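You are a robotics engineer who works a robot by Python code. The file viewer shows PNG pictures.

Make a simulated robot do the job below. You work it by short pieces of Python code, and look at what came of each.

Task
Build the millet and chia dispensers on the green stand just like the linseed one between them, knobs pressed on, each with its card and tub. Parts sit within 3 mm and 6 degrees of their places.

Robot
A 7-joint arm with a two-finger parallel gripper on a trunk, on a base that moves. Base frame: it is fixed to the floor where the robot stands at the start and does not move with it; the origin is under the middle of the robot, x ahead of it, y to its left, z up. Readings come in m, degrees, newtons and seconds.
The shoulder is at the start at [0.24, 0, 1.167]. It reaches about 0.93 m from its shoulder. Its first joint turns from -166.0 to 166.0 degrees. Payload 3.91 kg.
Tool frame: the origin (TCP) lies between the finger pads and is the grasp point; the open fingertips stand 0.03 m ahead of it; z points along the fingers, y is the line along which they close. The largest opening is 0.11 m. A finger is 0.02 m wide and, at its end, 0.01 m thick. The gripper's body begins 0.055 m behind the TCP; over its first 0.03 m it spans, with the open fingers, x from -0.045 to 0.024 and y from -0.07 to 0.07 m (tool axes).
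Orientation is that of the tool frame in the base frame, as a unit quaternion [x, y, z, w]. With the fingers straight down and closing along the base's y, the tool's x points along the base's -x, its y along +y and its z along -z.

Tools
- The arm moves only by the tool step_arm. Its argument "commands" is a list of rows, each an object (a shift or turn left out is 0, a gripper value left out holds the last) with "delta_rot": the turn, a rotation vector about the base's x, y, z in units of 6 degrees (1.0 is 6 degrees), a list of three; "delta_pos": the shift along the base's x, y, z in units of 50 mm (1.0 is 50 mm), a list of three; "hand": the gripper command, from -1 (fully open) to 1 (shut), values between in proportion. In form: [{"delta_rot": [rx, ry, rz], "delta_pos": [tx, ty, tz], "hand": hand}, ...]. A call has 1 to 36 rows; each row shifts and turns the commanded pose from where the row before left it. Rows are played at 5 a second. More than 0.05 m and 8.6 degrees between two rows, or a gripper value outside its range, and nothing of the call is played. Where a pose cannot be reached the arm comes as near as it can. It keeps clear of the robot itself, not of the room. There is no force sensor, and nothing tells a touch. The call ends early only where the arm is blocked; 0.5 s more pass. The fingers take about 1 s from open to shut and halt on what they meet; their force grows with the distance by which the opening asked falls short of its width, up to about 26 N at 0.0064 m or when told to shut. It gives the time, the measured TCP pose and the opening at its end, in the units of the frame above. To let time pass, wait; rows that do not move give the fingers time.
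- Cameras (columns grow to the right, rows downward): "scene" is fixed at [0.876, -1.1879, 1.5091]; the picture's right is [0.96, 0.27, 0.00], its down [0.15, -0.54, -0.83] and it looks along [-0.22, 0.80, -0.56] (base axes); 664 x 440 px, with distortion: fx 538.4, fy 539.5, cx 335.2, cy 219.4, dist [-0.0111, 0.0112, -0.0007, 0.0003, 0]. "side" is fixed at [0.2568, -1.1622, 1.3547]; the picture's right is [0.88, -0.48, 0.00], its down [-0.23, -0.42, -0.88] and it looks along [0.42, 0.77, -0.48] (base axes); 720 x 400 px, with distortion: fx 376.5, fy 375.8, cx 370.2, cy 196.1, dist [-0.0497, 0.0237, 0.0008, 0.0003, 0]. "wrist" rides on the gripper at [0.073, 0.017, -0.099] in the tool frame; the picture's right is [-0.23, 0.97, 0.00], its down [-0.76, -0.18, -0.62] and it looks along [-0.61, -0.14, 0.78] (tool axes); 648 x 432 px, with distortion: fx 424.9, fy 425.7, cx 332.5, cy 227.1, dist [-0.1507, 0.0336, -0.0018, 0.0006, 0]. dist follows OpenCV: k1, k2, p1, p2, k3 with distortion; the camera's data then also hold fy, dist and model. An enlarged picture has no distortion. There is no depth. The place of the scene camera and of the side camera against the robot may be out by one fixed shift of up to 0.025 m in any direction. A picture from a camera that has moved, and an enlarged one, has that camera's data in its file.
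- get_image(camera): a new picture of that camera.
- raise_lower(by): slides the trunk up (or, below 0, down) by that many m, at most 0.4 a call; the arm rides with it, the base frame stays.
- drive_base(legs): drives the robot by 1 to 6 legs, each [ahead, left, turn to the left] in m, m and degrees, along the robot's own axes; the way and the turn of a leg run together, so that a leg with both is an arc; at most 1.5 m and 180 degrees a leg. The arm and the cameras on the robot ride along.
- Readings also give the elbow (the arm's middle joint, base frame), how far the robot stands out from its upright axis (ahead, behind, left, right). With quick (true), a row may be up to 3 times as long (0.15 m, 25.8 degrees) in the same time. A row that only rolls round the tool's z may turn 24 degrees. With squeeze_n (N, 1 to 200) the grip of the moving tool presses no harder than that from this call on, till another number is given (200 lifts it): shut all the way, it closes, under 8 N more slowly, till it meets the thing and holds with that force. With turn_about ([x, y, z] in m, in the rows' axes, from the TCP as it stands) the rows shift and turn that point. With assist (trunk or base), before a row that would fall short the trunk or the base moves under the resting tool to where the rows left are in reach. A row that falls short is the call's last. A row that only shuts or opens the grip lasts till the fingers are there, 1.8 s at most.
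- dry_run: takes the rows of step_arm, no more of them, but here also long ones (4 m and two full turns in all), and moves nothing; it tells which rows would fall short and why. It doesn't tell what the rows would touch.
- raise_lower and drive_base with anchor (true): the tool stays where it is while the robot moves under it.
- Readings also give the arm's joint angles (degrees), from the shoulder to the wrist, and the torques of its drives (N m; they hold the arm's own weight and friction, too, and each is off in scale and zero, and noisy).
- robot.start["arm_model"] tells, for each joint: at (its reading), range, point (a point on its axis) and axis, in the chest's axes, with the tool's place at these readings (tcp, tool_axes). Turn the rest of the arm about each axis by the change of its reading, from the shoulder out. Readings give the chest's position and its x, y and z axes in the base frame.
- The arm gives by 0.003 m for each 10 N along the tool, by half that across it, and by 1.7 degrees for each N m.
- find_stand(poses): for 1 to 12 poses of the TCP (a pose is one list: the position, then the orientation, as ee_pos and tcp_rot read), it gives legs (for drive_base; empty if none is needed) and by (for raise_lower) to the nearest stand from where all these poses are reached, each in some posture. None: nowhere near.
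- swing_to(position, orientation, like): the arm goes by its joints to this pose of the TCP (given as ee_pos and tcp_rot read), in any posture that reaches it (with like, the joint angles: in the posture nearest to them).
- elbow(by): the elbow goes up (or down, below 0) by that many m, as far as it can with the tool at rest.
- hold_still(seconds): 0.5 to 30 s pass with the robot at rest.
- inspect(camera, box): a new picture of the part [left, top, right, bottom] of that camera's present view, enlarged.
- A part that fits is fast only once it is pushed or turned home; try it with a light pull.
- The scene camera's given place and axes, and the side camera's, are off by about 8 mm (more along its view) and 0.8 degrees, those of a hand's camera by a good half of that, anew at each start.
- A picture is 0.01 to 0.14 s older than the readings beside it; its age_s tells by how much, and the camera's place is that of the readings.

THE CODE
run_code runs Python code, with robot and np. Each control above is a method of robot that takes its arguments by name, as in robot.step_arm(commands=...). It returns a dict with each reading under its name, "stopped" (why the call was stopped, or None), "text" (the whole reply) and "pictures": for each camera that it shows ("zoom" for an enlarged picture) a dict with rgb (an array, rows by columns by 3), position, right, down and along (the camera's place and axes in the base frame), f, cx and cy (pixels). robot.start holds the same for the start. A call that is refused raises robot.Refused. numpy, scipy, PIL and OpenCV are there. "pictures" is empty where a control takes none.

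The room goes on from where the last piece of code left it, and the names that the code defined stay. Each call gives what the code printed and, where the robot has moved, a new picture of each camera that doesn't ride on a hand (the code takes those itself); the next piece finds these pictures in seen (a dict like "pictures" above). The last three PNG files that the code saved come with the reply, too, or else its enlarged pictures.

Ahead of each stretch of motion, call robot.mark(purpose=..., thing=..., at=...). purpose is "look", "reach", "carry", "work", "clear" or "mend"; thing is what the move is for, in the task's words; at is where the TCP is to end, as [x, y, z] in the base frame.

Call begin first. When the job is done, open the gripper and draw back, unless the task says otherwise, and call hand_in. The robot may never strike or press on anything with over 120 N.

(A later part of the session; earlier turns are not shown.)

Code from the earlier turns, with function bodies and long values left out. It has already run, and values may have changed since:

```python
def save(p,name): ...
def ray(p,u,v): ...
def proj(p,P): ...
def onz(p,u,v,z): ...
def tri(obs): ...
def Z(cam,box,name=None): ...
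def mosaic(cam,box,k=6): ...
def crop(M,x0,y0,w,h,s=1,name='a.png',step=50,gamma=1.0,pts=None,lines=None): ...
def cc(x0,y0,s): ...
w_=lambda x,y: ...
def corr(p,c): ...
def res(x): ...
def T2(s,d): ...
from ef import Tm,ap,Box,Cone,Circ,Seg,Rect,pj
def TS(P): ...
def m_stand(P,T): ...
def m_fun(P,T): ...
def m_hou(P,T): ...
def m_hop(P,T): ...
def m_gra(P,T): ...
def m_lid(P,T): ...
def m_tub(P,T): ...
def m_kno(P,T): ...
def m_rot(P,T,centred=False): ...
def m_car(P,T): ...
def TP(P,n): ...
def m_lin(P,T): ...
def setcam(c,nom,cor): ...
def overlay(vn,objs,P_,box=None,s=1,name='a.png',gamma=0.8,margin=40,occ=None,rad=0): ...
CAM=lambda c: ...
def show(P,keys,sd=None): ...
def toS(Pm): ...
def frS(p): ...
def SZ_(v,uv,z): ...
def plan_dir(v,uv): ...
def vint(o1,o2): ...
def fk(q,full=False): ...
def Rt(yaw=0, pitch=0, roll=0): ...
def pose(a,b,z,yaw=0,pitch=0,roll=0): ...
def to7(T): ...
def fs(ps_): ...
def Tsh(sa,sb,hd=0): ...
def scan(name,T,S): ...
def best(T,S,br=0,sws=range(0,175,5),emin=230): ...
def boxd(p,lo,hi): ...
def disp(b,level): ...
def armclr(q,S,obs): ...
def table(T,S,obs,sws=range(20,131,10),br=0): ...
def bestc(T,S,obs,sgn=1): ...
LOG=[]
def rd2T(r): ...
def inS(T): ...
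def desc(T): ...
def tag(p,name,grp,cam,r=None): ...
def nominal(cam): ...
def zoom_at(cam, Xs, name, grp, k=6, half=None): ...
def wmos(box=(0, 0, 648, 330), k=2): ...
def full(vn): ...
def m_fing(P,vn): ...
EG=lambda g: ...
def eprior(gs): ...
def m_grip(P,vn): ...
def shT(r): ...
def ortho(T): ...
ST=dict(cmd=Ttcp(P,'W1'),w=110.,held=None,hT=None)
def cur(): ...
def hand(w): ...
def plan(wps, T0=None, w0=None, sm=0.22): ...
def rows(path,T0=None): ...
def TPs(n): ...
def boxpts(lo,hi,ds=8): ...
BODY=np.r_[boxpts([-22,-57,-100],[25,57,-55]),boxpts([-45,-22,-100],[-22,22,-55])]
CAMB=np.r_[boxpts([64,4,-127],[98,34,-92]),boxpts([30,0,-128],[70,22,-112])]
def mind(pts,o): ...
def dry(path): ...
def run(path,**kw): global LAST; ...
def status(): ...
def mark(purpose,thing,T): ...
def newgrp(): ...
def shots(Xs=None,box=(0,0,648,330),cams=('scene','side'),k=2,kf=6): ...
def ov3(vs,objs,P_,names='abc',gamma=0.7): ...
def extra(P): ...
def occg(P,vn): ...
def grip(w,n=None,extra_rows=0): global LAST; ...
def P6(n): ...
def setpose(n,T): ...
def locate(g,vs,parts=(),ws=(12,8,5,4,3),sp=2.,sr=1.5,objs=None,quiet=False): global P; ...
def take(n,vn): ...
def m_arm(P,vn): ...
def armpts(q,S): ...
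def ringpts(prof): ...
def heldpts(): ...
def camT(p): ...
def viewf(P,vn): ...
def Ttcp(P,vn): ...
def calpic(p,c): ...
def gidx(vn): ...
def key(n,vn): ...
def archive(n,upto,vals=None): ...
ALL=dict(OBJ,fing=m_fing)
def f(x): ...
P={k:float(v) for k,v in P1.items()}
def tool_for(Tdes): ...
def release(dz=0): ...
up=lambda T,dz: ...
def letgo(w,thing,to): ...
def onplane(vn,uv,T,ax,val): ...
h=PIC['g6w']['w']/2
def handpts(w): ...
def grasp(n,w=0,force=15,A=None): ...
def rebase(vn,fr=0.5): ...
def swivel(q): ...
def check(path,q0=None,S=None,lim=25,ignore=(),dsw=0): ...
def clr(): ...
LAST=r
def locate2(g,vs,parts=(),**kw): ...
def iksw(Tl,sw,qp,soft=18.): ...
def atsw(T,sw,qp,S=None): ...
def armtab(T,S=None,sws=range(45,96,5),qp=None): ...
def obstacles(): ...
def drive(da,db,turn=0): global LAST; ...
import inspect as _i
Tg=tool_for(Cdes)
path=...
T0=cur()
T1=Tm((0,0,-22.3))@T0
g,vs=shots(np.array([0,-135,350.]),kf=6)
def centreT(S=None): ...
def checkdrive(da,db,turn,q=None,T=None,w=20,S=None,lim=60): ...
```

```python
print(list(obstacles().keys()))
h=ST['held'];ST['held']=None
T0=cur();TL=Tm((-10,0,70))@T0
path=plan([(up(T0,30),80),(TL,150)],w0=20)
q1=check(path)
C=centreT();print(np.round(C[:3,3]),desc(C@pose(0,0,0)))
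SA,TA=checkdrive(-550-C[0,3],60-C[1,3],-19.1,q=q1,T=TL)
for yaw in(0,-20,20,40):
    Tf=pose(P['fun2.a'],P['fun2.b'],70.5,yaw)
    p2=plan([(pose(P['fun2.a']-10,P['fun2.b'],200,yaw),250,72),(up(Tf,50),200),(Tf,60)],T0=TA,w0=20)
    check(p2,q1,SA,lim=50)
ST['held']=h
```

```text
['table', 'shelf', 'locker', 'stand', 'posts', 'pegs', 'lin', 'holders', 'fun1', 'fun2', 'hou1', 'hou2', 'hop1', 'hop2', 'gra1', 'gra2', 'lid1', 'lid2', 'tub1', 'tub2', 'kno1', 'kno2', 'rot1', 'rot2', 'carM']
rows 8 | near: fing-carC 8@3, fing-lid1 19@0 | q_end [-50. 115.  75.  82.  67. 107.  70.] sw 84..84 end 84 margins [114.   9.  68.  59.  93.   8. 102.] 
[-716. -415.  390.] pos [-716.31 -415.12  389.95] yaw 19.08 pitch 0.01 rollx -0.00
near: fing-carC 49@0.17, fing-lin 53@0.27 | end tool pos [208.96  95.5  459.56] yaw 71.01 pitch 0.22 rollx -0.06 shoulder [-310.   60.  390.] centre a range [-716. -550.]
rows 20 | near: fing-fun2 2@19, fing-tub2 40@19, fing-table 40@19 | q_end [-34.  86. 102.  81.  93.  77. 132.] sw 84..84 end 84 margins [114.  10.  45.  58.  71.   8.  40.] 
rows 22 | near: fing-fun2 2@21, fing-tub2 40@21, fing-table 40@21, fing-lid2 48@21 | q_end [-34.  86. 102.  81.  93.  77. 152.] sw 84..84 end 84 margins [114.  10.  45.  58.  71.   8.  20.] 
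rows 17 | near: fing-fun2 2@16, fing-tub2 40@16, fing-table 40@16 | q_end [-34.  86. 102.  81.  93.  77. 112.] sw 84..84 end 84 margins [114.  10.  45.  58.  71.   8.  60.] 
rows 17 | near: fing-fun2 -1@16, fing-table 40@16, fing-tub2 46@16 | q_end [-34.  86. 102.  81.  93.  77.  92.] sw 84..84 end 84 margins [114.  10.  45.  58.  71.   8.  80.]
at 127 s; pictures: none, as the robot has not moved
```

```python
for i,(T,r) in enumerate(LOG):
    print(i,round(r['t'],1),desc(inS(T)),'w',round(r['grip_width']*1000,1))
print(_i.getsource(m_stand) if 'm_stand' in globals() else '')
```

```text
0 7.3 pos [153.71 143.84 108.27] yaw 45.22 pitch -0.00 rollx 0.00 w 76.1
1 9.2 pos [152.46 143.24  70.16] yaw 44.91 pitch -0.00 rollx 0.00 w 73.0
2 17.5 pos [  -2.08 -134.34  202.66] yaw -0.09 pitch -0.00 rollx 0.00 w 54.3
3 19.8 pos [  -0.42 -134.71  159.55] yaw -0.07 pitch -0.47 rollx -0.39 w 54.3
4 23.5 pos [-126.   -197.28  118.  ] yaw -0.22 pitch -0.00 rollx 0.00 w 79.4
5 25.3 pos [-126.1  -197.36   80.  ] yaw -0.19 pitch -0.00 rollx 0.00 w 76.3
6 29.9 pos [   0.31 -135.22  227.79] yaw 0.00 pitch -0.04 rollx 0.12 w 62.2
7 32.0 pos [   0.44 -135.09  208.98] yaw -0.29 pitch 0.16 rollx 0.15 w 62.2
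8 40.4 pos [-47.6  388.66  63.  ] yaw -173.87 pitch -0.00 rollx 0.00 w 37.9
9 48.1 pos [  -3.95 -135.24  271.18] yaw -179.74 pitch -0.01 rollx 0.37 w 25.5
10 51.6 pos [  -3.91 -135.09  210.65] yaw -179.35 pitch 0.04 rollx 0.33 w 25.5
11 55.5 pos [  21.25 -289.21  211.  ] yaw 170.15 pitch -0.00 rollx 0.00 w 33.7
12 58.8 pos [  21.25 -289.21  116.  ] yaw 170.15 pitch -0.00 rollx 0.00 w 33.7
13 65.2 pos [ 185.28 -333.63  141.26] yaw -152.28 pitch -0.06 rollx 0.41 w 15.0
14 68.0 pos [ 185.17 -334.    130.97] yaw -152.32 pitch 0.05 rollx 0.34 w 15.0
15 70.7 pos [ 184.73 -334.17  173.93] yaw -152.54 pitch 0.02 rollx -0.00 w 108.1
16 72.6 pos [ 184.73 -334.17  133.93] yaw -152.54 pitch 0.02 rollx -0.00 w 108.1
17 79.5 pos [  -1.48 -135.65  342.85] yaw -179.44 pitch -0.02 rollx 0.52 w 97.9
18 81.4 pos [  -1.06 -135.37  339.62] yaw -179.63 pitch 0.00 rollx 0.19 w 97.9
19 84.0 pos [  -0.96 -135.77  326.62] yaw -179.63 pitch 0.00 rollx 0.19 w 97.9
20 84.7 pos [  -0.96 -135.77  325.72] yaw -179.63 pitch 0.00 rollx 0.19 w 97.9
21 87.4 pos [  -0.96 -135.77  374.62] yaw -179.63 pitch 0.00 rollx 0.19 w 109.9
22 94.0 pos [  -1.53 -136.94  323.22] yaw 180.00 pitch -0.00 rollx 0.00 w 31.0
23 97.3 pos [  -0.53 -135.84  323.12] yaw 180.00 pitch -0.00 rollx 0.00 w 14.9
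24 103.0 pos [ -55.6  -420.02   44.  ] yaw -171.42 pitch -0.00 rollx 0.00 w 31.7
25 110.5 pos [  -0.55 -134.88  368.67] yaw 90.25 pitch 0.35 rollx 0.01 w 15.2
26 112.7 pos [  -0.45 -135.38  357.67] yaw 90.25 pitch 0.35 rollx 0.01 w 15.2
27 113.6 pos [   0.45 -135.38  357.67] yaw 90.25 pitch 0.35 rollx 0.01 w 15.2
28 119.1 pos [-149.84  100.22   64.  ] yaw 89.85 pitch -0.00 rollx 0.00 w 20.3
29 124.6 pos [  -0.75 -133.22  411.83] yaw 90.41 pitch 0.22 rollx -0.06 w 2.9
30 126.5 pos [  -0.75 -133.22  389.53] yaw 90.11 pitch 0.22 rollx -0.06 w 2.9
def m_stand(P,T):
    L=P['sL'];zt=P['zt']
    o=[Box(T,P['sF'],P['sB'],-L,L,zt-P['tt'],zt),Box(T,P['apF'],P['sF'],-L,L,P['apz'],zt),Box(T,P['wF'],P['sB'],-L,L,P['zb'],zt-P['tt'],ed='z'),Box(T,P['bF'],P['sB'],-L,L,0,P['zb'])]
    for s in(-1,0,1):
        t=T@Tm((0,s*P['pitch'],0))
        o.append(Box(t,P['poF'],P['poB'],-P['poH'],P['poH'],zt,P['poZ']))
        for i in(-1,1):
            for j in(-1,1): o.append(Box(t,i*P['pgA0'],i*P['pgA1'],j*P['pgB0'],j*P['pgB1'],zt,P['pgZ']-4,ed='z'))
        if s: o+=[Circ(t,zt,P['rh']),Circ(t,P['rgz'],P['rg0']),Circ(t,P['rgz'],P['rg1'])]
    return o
at 127 s; pictures: none, as the robot has not moved
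```

```python
letgo(20,'chia card',TL)
path=plan([(up(T0,30),80),(TL,150)])
run(path)
Tf=pose(P['fun2.a'],P['fun2.b'],70.5,15)
mark('reach','millet funnel',Tf)
C=centreT()
drive(-552-C[0,3],60-C[1,3],-19.1)
print(desc(cur()))
g,vs=shots(np.array([200,50,200.]),kf=2)
```

```text
t 127.3 read pos [  -0.84 -131.91  388.86] yaw 89.96 pitch 0.19 rollx -0.13 | read-cmd [-0.1  1.3 -0.7] rot [-0.03 -0.07 -0.16] | w 19.9 | q [-50.5, 109.3, 79.4, 87.8, 70.8, 100.7, 68.1] elbow [-339.  -31.  518.] trunk [-0.684, -0.001]
t 129.1 read pos [ -11.95 -133.73  459.26] yaw 89.96 pitch 0.09 rollx -0.07 | read-cmd [-1.2 -0.5 -0.3] rot [-0.13 -0.   -0.16] | w 19.9 | q [-50.0, 114.4, 75.0, 82.4, 66.7, 106.7, 70.0] elbow [-344.  -46.  547.] trunk [-0.684, -0.001]
None
t 133.4 read pos [206.73  98.79 459.36] yaw 71.48 pitch -0.00 rollx 0.00 | read-cmd [0. 0. 0.] rot [ 0.  0. -0.] | w 19.9 | q [-50.0, 114.5, 75.0, 82.3, 66.8, 106.8, 70.0] elbow [-79. 286. 548.] trunk [-0.685, -0.002]
shoulder [-313.   57.  390.] centre [-554.   54. -780.] [0.1706, -0.11, -18.4]
pos [206.73  98.79 459.36] yaw 71.48 pitch -0.00 rollx 0.00
at 133 s; pictures: scene, side, 465_zoom.png, 466_zoom.png, 467_zoom.png
```

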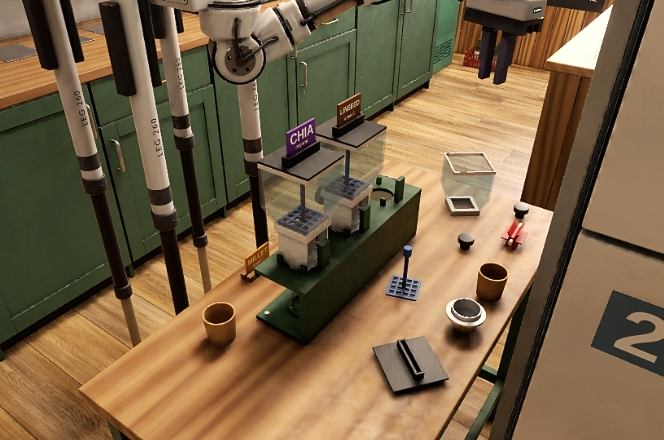

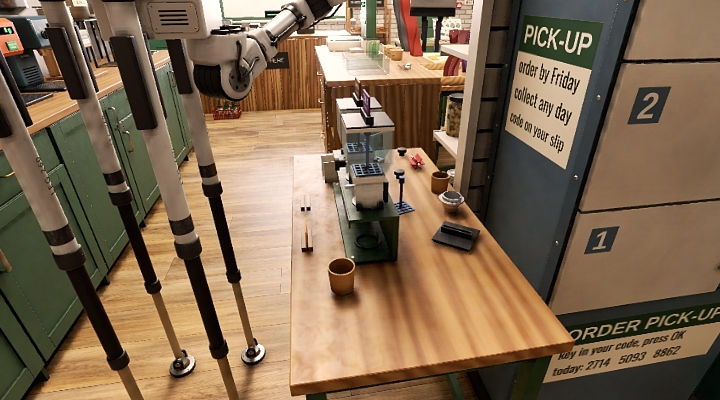

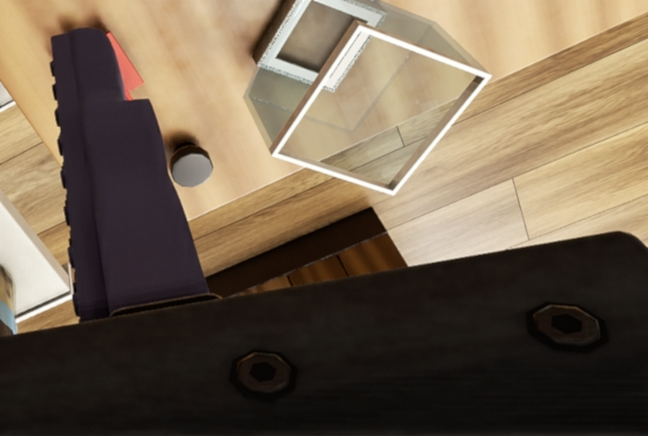

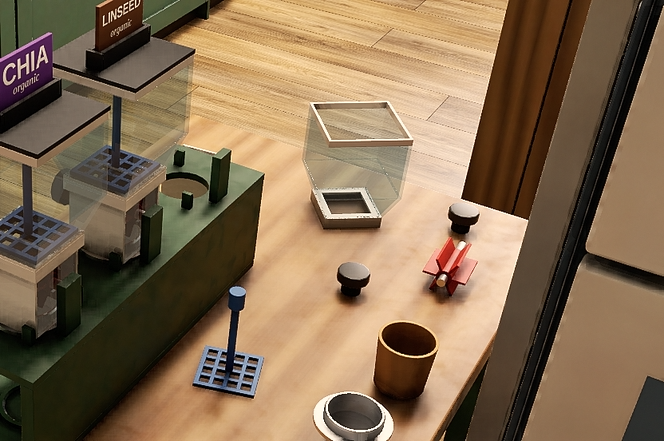

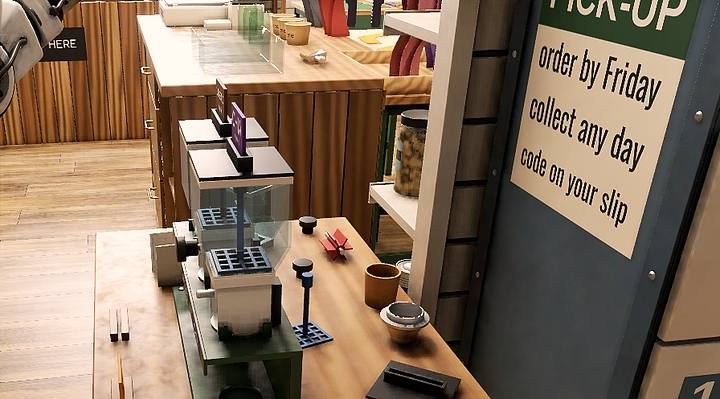

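```python
A=locate(g,vs,[])
Tf=pose(P['fun2.a'],P['fun2.b'],70.5,15)
path=plan([(pose(P['fun2.a']-10,P['fun2.b']+5,200,15),250,72),(up(Tf,50),200),(Tf,60)])
check(path,lim=50);dry(path)
ov3(vs[:1],ALL,P)
```

```text
{'g28w': (1816, 0.33), 'g28c': (5499, 0.31), 'g28i': (5981, 0.34)}
tool pos [205.46  98.39 459.46] yaw 71.39 pitch 0.07 rollx -0.00 | minus cmd [-1.26 -0.41  0.1 ] [ 0.07 -0.02 -0.09] e [-1.33  0.03  0.1   0.05 -0.04 -0.09] sd [0.2  0.22 0.17 0.03 0.03 0.01]
rows 18 | near: fing-fun2 2@17, fing-tub2 40@17, fing-table 40@17 | q_end [-34.  86. 102.  80.  92.  78. 118.] sw 84..84 end 84 margins [114.  10.  45.  58.  72.   8.  54.] 
dry: every row is in reach
at 133 s; pictures: scene, side, a.png
```

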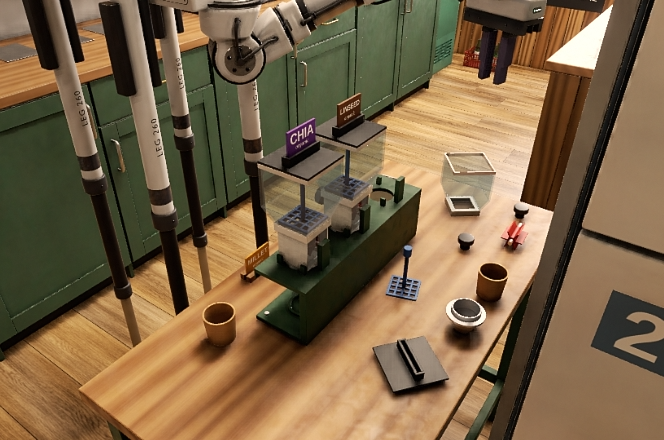

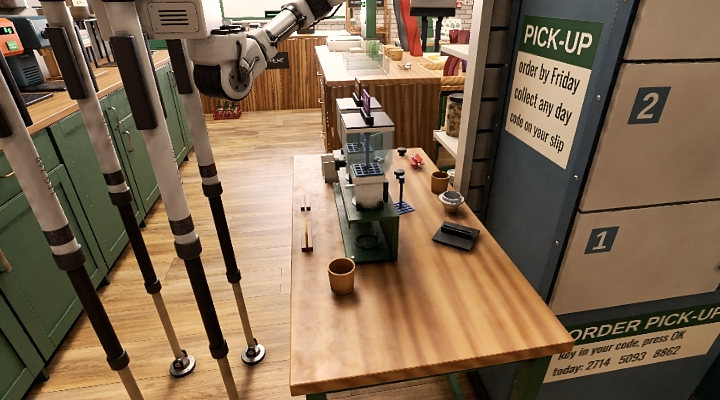

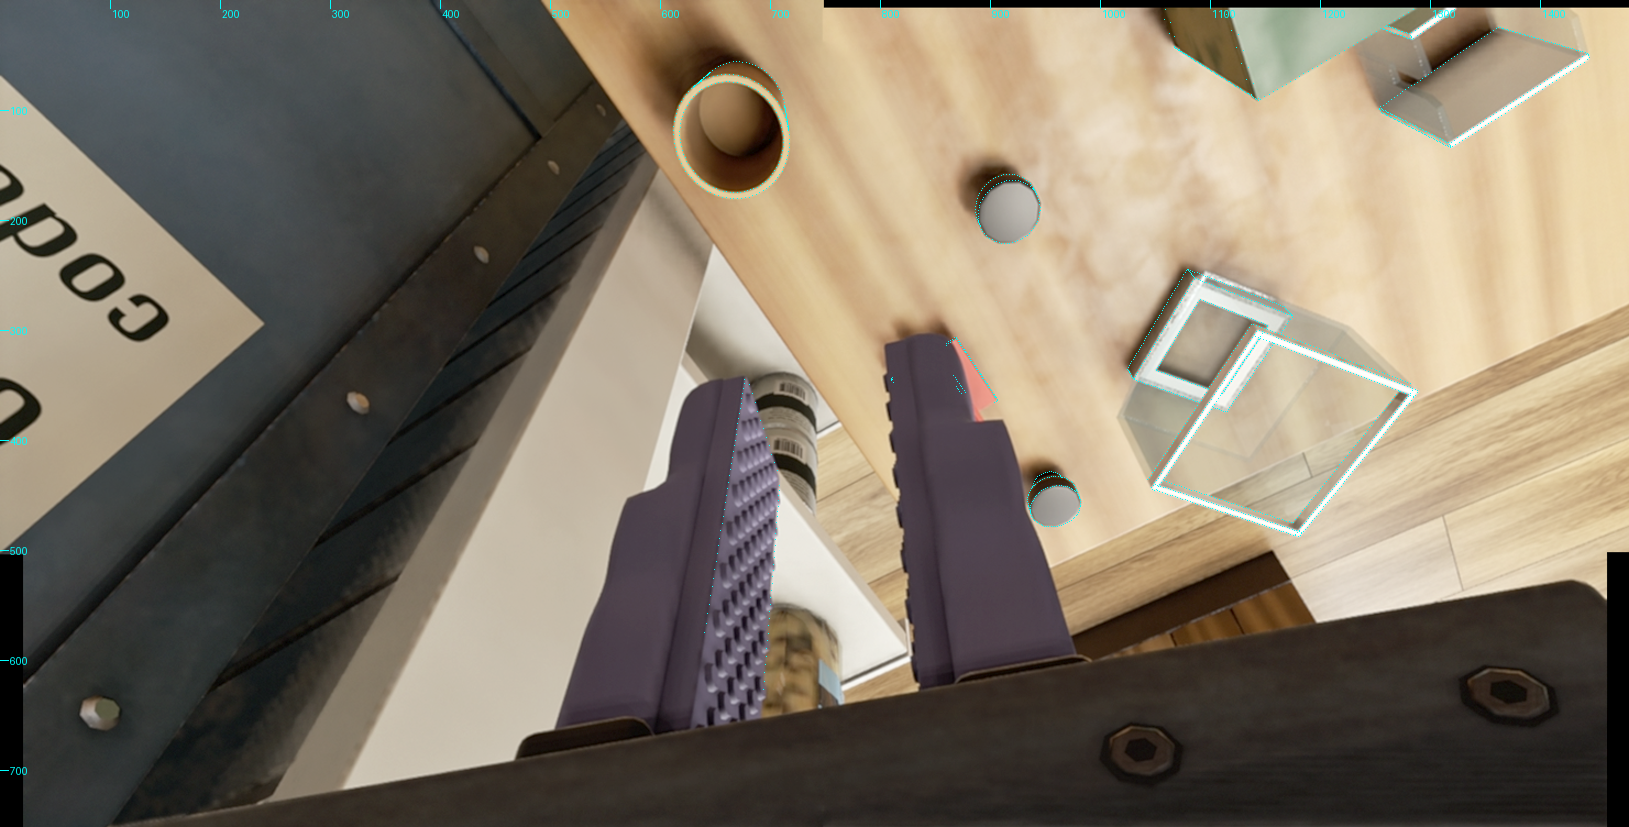

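```python
Tf=pose(P['fun2.a']+0.6,P['fun2.b']+0.3,70.5,15)
path=plan([(pose(P['fun2.a']-10,P['fun2.b']+5,200,15),250,72),(up(Tf,50),200),(Tf,60)])
run(path)
g,vs=shots(kf=6)
A=locate(g,vs,['fun2']);clr()
ov3(vs,ALL,P)
```

```text
t 138.0 read pos [267.35  -5.02  71.26] yaw 15.00 pitch -0.11 rollx -0.00 | read-cmd [-1.6 -1.8  0.8] rot [-0.03  0.11 -0.  ] | w 71.0 | q [-33.8, 83.7, 99.5, 80.3, 94.7, 79.8, 117.9] elbow [  0. 229. 341.] trunk [-0.685, -0.002]
{'g29w': (575, 0.32), 'g29c': (412, 0.22), 'g29i': (1082, 0.25)}
tool pos [267.7   -4.31  72.04] yaw 15.08 pitch -0.17 rollx 0.00 | minus cmd [-1.22 -1.1   1.54] [-0.04  0.16  0.08] e [0.56 0.56 0.78 0.01 0.05 0.08] sd [0.07 0.09 0.05 0.04 0.07 0.02]
fun2.a=268.30(0.08), fun2.b=-3.61(0.09), fun2.z=0.03(0.06), fun2.rx=-0.03(0.10), fun2.ry=0.03(0.10), fun2.t=0.00
sw 86.8 arm clearance 76 (locker)
at 138 s; pictures: scene, side, a.png, b.png, c.png
```

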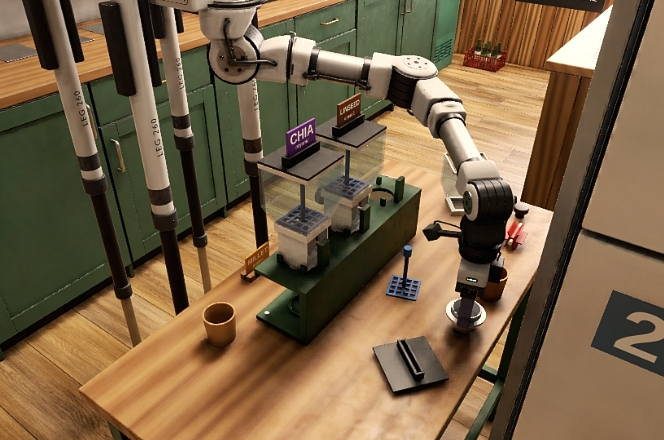

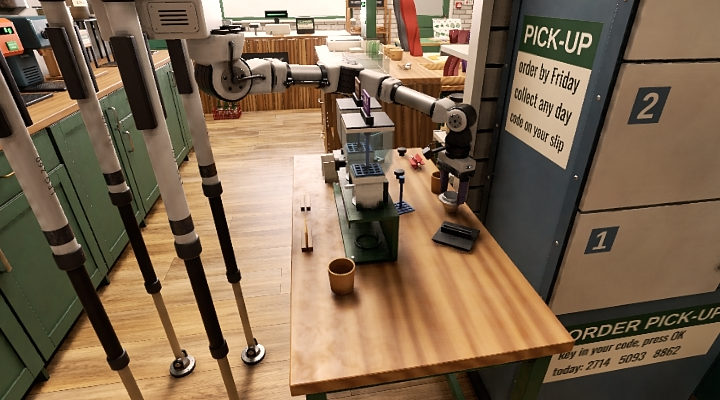

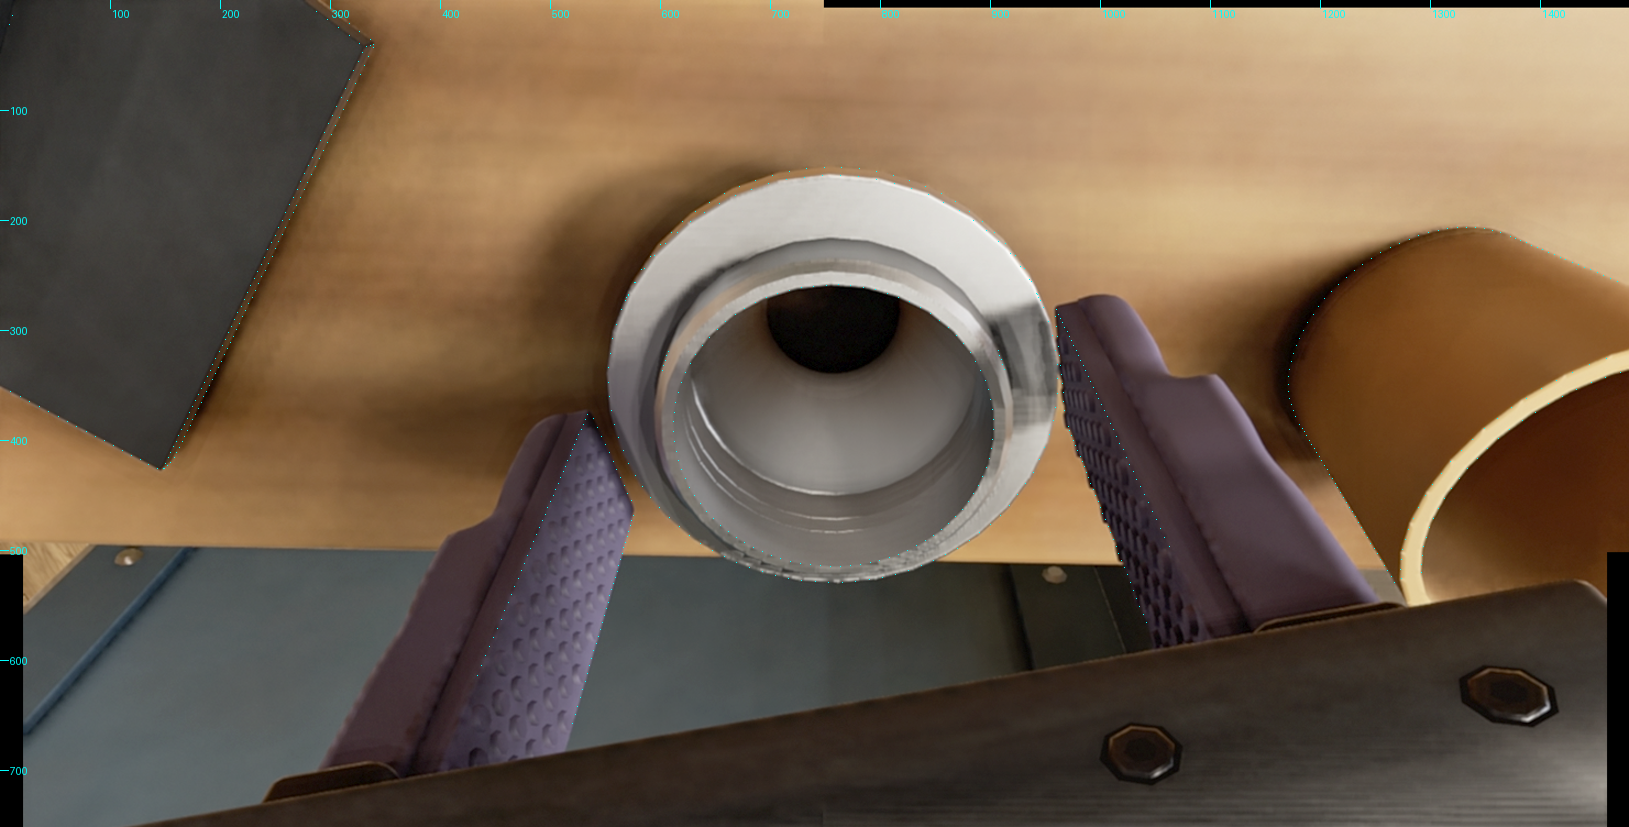

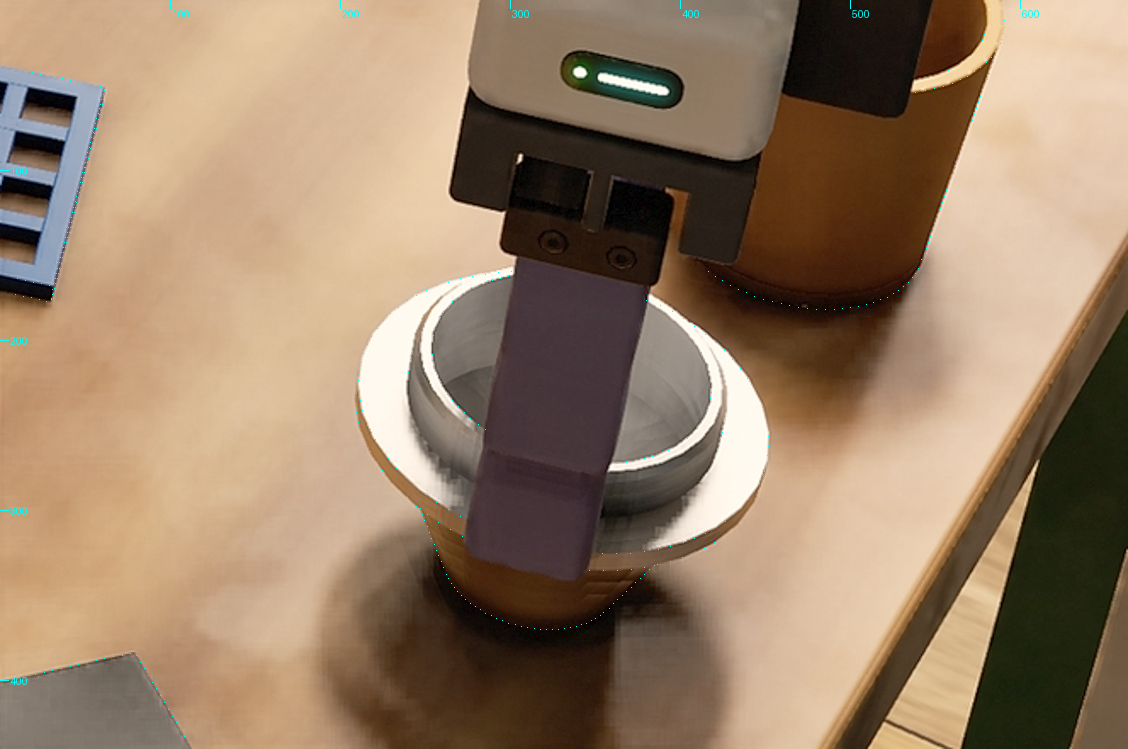

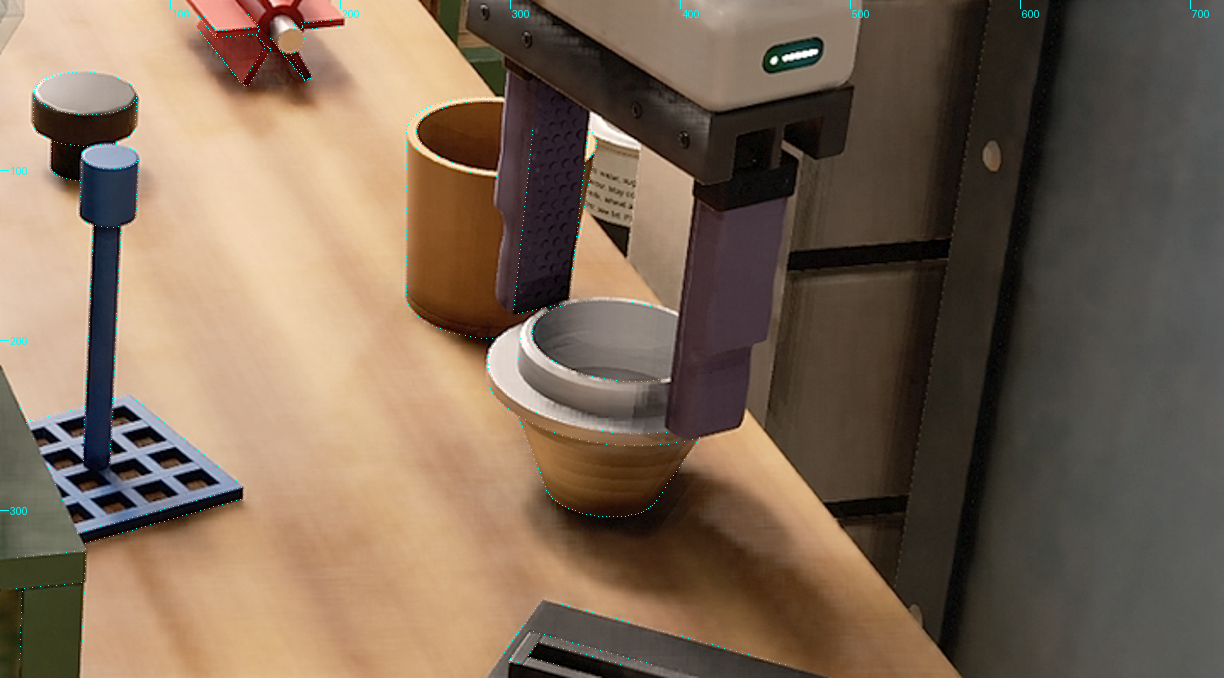

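```python
grasp('fun2',0,15,A=A)
print(np.round(ST['hT'],2))
T0=cur()
Tg=tool_for(Tm((0,135,90.0),rz=-15));print(desc(Tg))
hov=up(Tg,42)
path=plan([(up(T0,30),100),(pose(255,20,200,12),250),(pose(130,142,285,0),250),(pose(5,141,280,0),250),(Tm((0,2,35))@hov,150),(hov,60)])
check(path,lim=40);dry(path)
```

```text
t 139.5 read pos [267.35  -5.02  71.26] yaw 15.00 pitch -0.11 rollx -0.00 | read-cmd [-1.6 -1.8  0.8] rot [-0.03  0.11 -0.  ] | w 53.7 | q [-33.8, 83.7, 99.5, 80.3, 94.7, 79.8, 117.9] elbow [  0. 229. 341.] trunk [-0.685, -0.002]
[[-0.97 -0.26  0.   -0.97]
 [-0.26  0.97  0.    0.52]
 [-0.   -0.   -1.   72.01]
 [ 0.    0.    0.    1.  ]]
pos [ -0.8  134.46 162.01] yaw 0.08 pitch -0.13 rollx 0.02
rows 19 | near: held-table -1@0, held-posts 2@15, held-stand 7@18, held-pegs 17@18, body-lin 28@18, fing-pegs 32@18, fing-posts 32@18 | q_end [-83.  94.  88. 138.  86.  88. 125.] sw 87..87 end 87 margins [81. 25. 48.  9. 69. 21. 41.] 
dry: every row is in reach
at 140 s; pictures: scene, side
```

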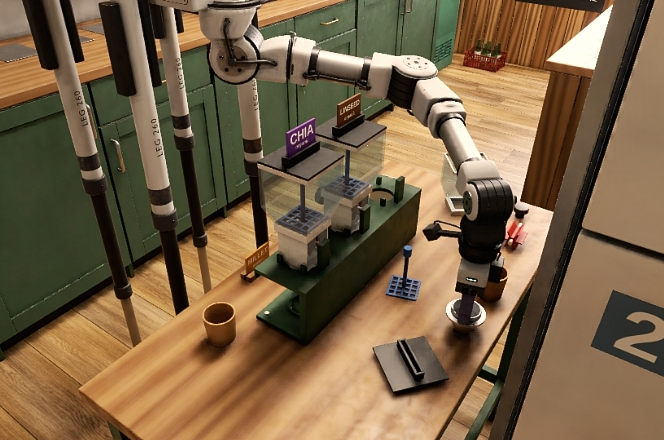

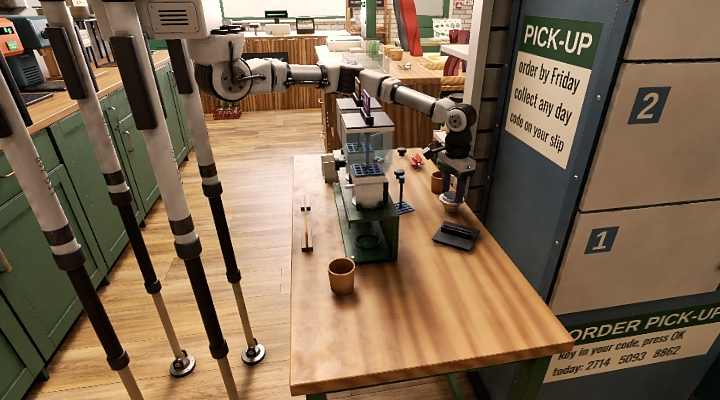

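```python
hov=Tm((-2,0,42))@Tg
path=plan([(up(T0,30),100),(pose(255,20,200,12),250),(pose(130,142,285,0),250),(pose(-6,141,282,0),250),(Tm((-3,2,35))@hov,150),(hov,60)])
check(path,lim=40)
mark('carry','millet funnel',Tg)
run(path)
g,vs=shots(kf=6)
A=locate(g,vs,[]);clr()
ov3(vs,ALL,P)
```

```text
rows 19 | near: held-table -1@0, held-posts 4@18, held-stand 7@18, held-pegs 16@18, body-lin 28@18, fing-pegs 31@18, fing-posts 34@18 | q_end [-83.  94.  88. 138.  86.  88. 125.] sw 87..87 end 87 margins [80. 25. 48.  9. 69. 21. 41.] 
t 143.4 read pos [ -4.5  133.47 204.96] yaw -0.21 pitch 0.04 rollx -0.23 | read-cmd [-1.7 -1.   1. ] rot [-0.25 -0.17 -0.29] | w 53.7 | q [-83.0, 92.4, 86.9, 138.9, 86.0, 90.0, 124.7] elbow [-237.  414.  407.] trunk [-0.685, -0.002]
{'g30w': (1181, 0.51), 'g30c': (1302, 0.29), 'g30i': (2384, 0.28)}
tool pos [ -4.23 133.29 205.57] yaw -0.15 pitch 0.04 rollx -0.13 | minus cmd [-1.43 -1.17  1.56] [-0.15 -0.18 -0.23] e [ 0.19 -0.26  0.6   0.09 -0.03  0.07] sd [0.03 0.04 0.03 0.02 0.01 0.01]
fun2.a=-3.20(0.08), fun2.b=133.03(0.10), fun2.z=133.76(0.04), fun2.rx=-0.19(0.12), fun2.ry=-0.19(0.09), fun2.t=-15.29
in hand [-0.98 -0.09 71.81] z axis [ 0.002  0.002 -1.   ] x axis [-0.965 -0.261 -0.002]
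sw 88.8 arm clearance 46 (lin)
at 143 s; pictures: scene, side, a.png, b.png, c.png
```

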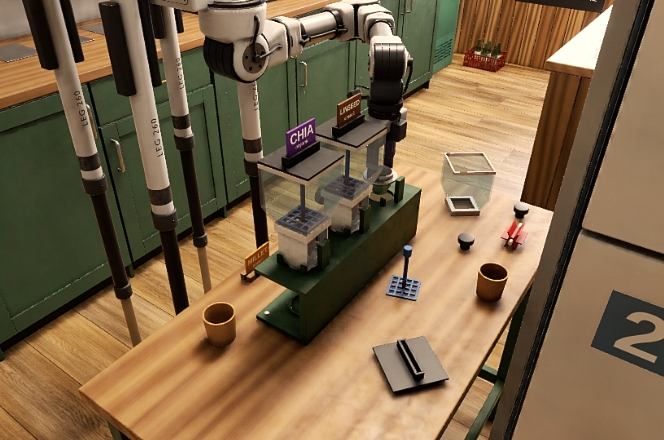

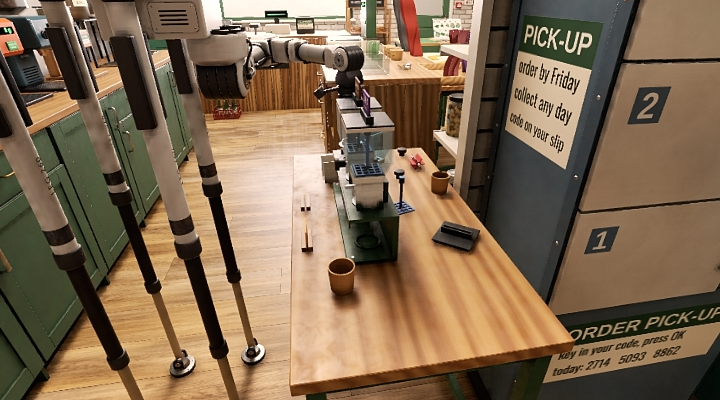

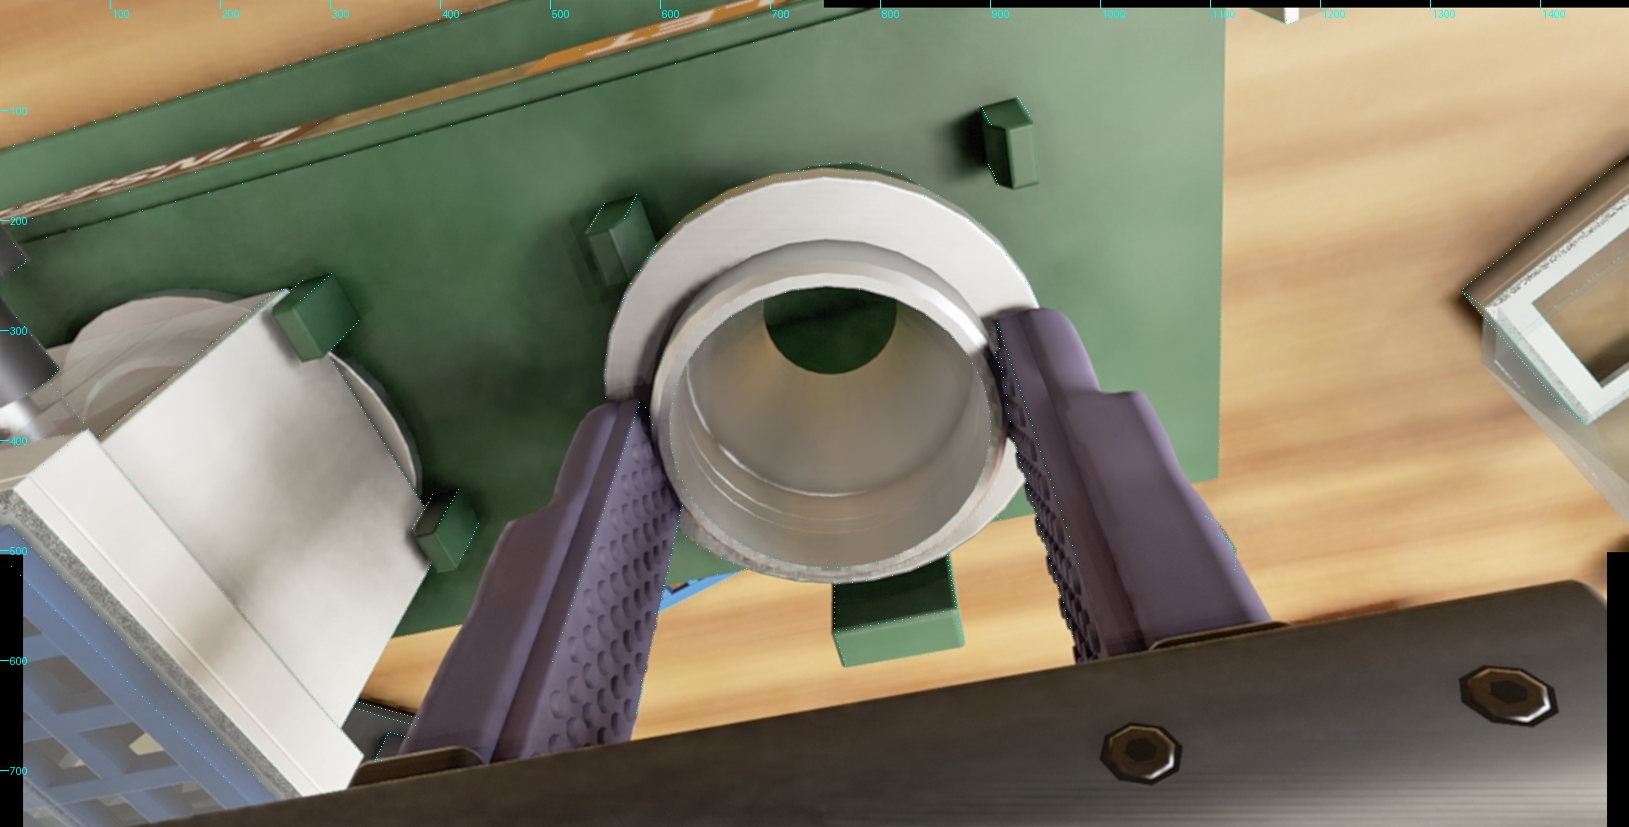

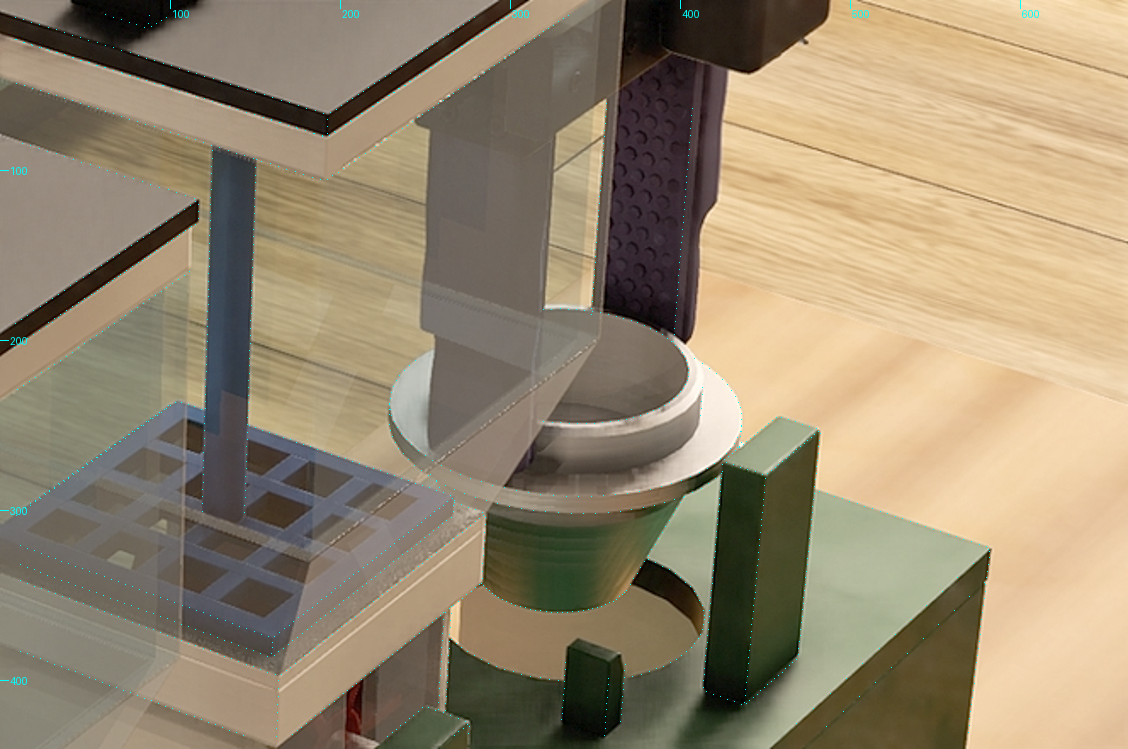

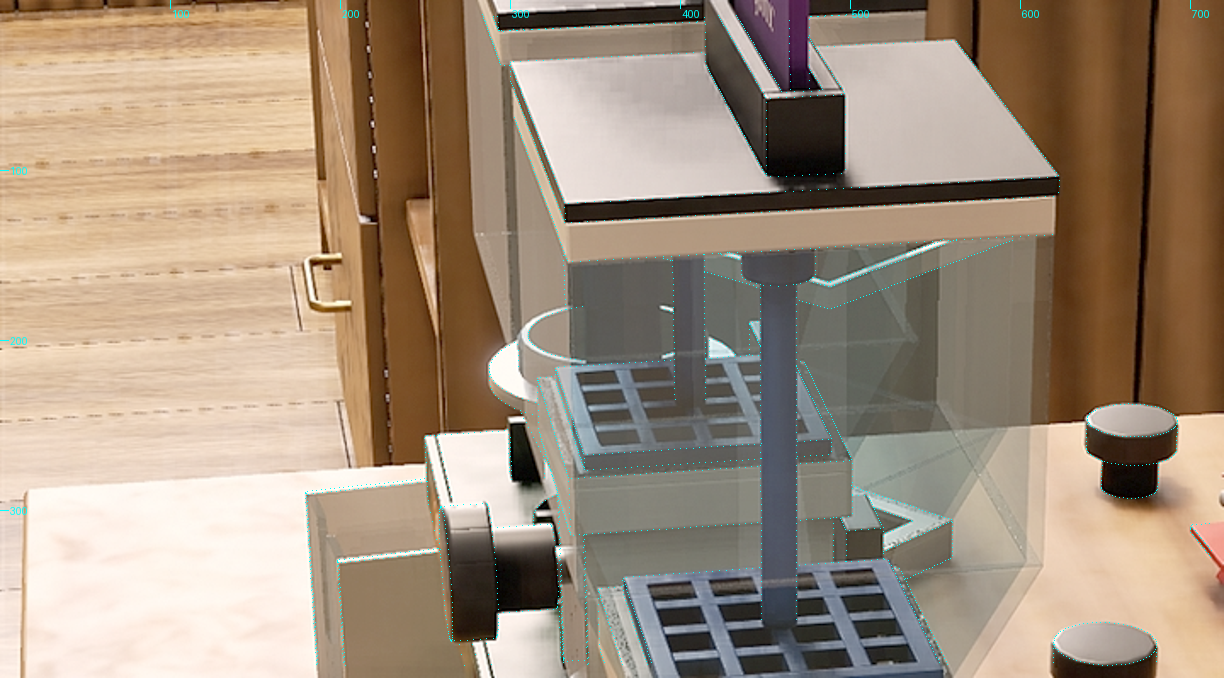

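```python
T0=cur();T1=Tm((2.7,1.6,-43.2))@T0
path=plan([(up(T1,25),60),(up(T1,5),40),(T1,12)])
check(path,lim=15);run(path)
g,vs=shots(kf=6)
A=locate(g,vs,[]);clr()
```

```text
rows 11 | near: held-stand -4@7, held-posts 1@6, held-pegs 2@6, fing-stand 6@10, fing-pegs 11@5 | q_end [-83.  90.  94. 138.  93.  88. 125.] sw 89..89 end 89 margins [81. 32. 53.  9. 71. 25. 47.] 
t 145.7 read pos [ -0.56 135.57 162.06] yaw -0.21 pitch 0.04 rollx -0.23 | read-cmd [-0.5 -0.5  1.3] rot [-0.25 -0.17 -0.29] | w 53.7 | q [-82.8, 89.9, 94.3, 138.3, 93.2, 87.1, 125.1] elbow [-236.  412.  388.] trunk [-0.685, -0.002]
{'g31w': (788, 0.47), 'g31c': (1091, 0.26), 'g31i': (2504, 0.32)}
tool pos [ -1.49 135.66 162.21] yaw -0.14 pitch -0.02 rollx -0.03 | minus cmd [-1.39 -0.4   1.4 ] [-0.05 -0.12 -0.22] e [-0.85  0.39  0.15  0.21 -0.01  0.07] sd [0.03 0.04 0.05 0.02 0.02 0.01]
fun2.a=-0.79(0.11), fun2.b=135.48(0.11), fun2.z=90.64(0.07), fun2.rx=-0.24(0.15), fun2.ry=0.07(0.12), fun2.t=-15.36
in hand [-0.72 -0.14 71.57] z axis [-0.002  0.003 -1.   ] x axis [-0.965 -0.262  0.001]
sw 88.6 arm clearance 49 (lin)
at 146 s; pictures: scene, side, 500_zoom.png, 501_zoom.png, 502_zoom.png
```

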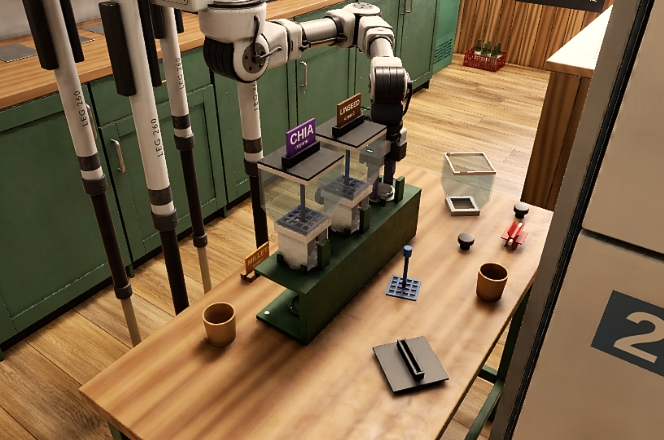

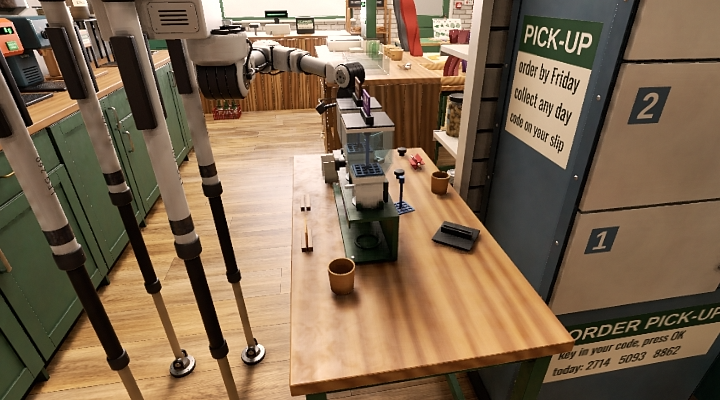

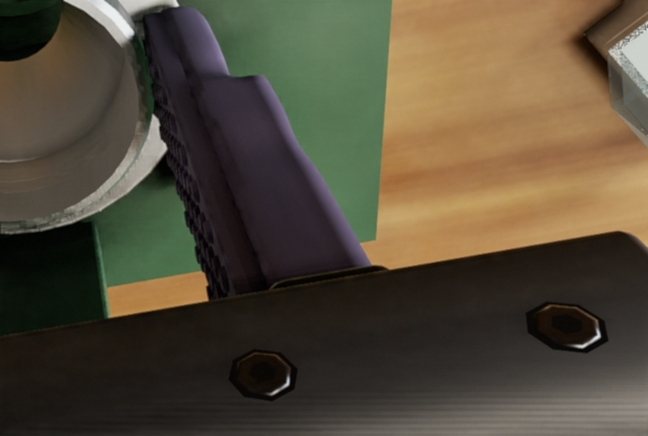

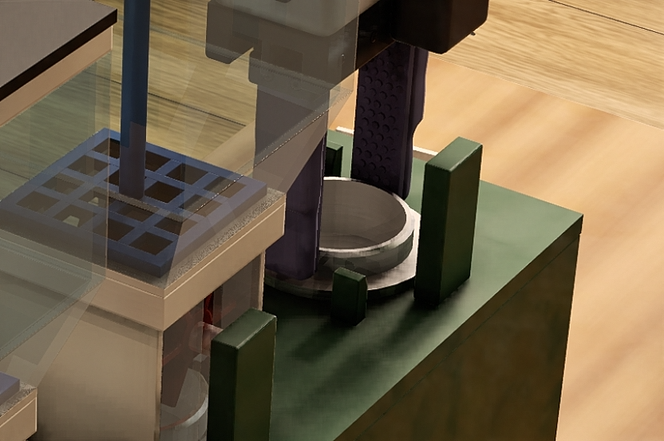

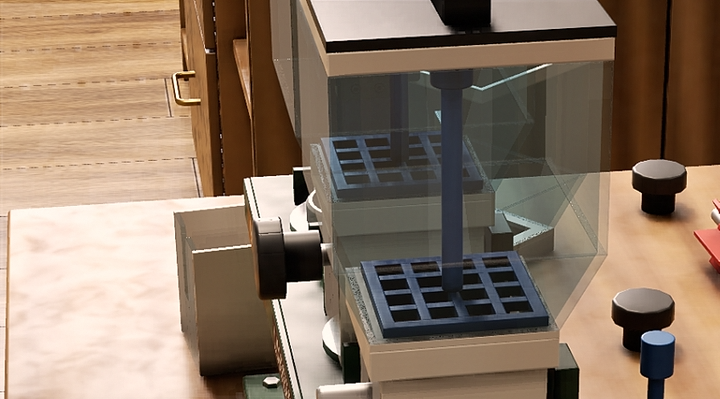

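```python
T0=cur();T1=Tm((0.6,-0.3,-0.7))@T0
run([(T1,ST['w'])])
Th=pose(P['hou2.a']+1.0,P['hou2.b']+0.5,79.0,P['hou2.t'])
letgo(70,'millet funnel',up(T1,50))
T0=cur()
path=plan([(up(T0,55),120),(pose(-48,255,205,6.5),250,80),(up(Th,55),200),(Th,70)])
check(path,lim=30);dry(path)
```

```text
t 146.2 read pos [  0.39 134.63 161.76] yaw -0.10 pitch -0.11 rollx -0.02 | read-cmd [-0.1 -1.1  1.7] rot [-0.04 -0.02 -0.18] | w 53.7 | q [-82.5, 89.9, 94.4, 138.2, 93.3, 87.2, 124.8] elbow [-236.  412.  385.] trunk [-0.685, -0.002]
t 147.0 read pos [  0.39 134.63 161.66] yaw -0.10 pitch -0.11 rollx -0.02 | read-cmd [-0.1 -1.1  1.6] rot [-0.04 -0.02 -0.18] | w 69.6 | q [-82.5, 89.9, 94.4, 138.2, 93.3, 87.2, 124.8] elbow [-233.  412.  386.] trunk [-0.685, -0.002]
rows 16 | near: fing-stand 0@14, fing-fun2 1@0, fing-hou2 8@12, body-stand 9@15, fing-pegs 10@0, body-lin 29@0 | q_end [-106.   84.  107.  133.  106.   82.  144.] sw 89..89 end 89 margins [58. 31. 40.  9. 58. 25. 28.] 
dry: every row is in reach
at 147 s; pictures: scene, side
```

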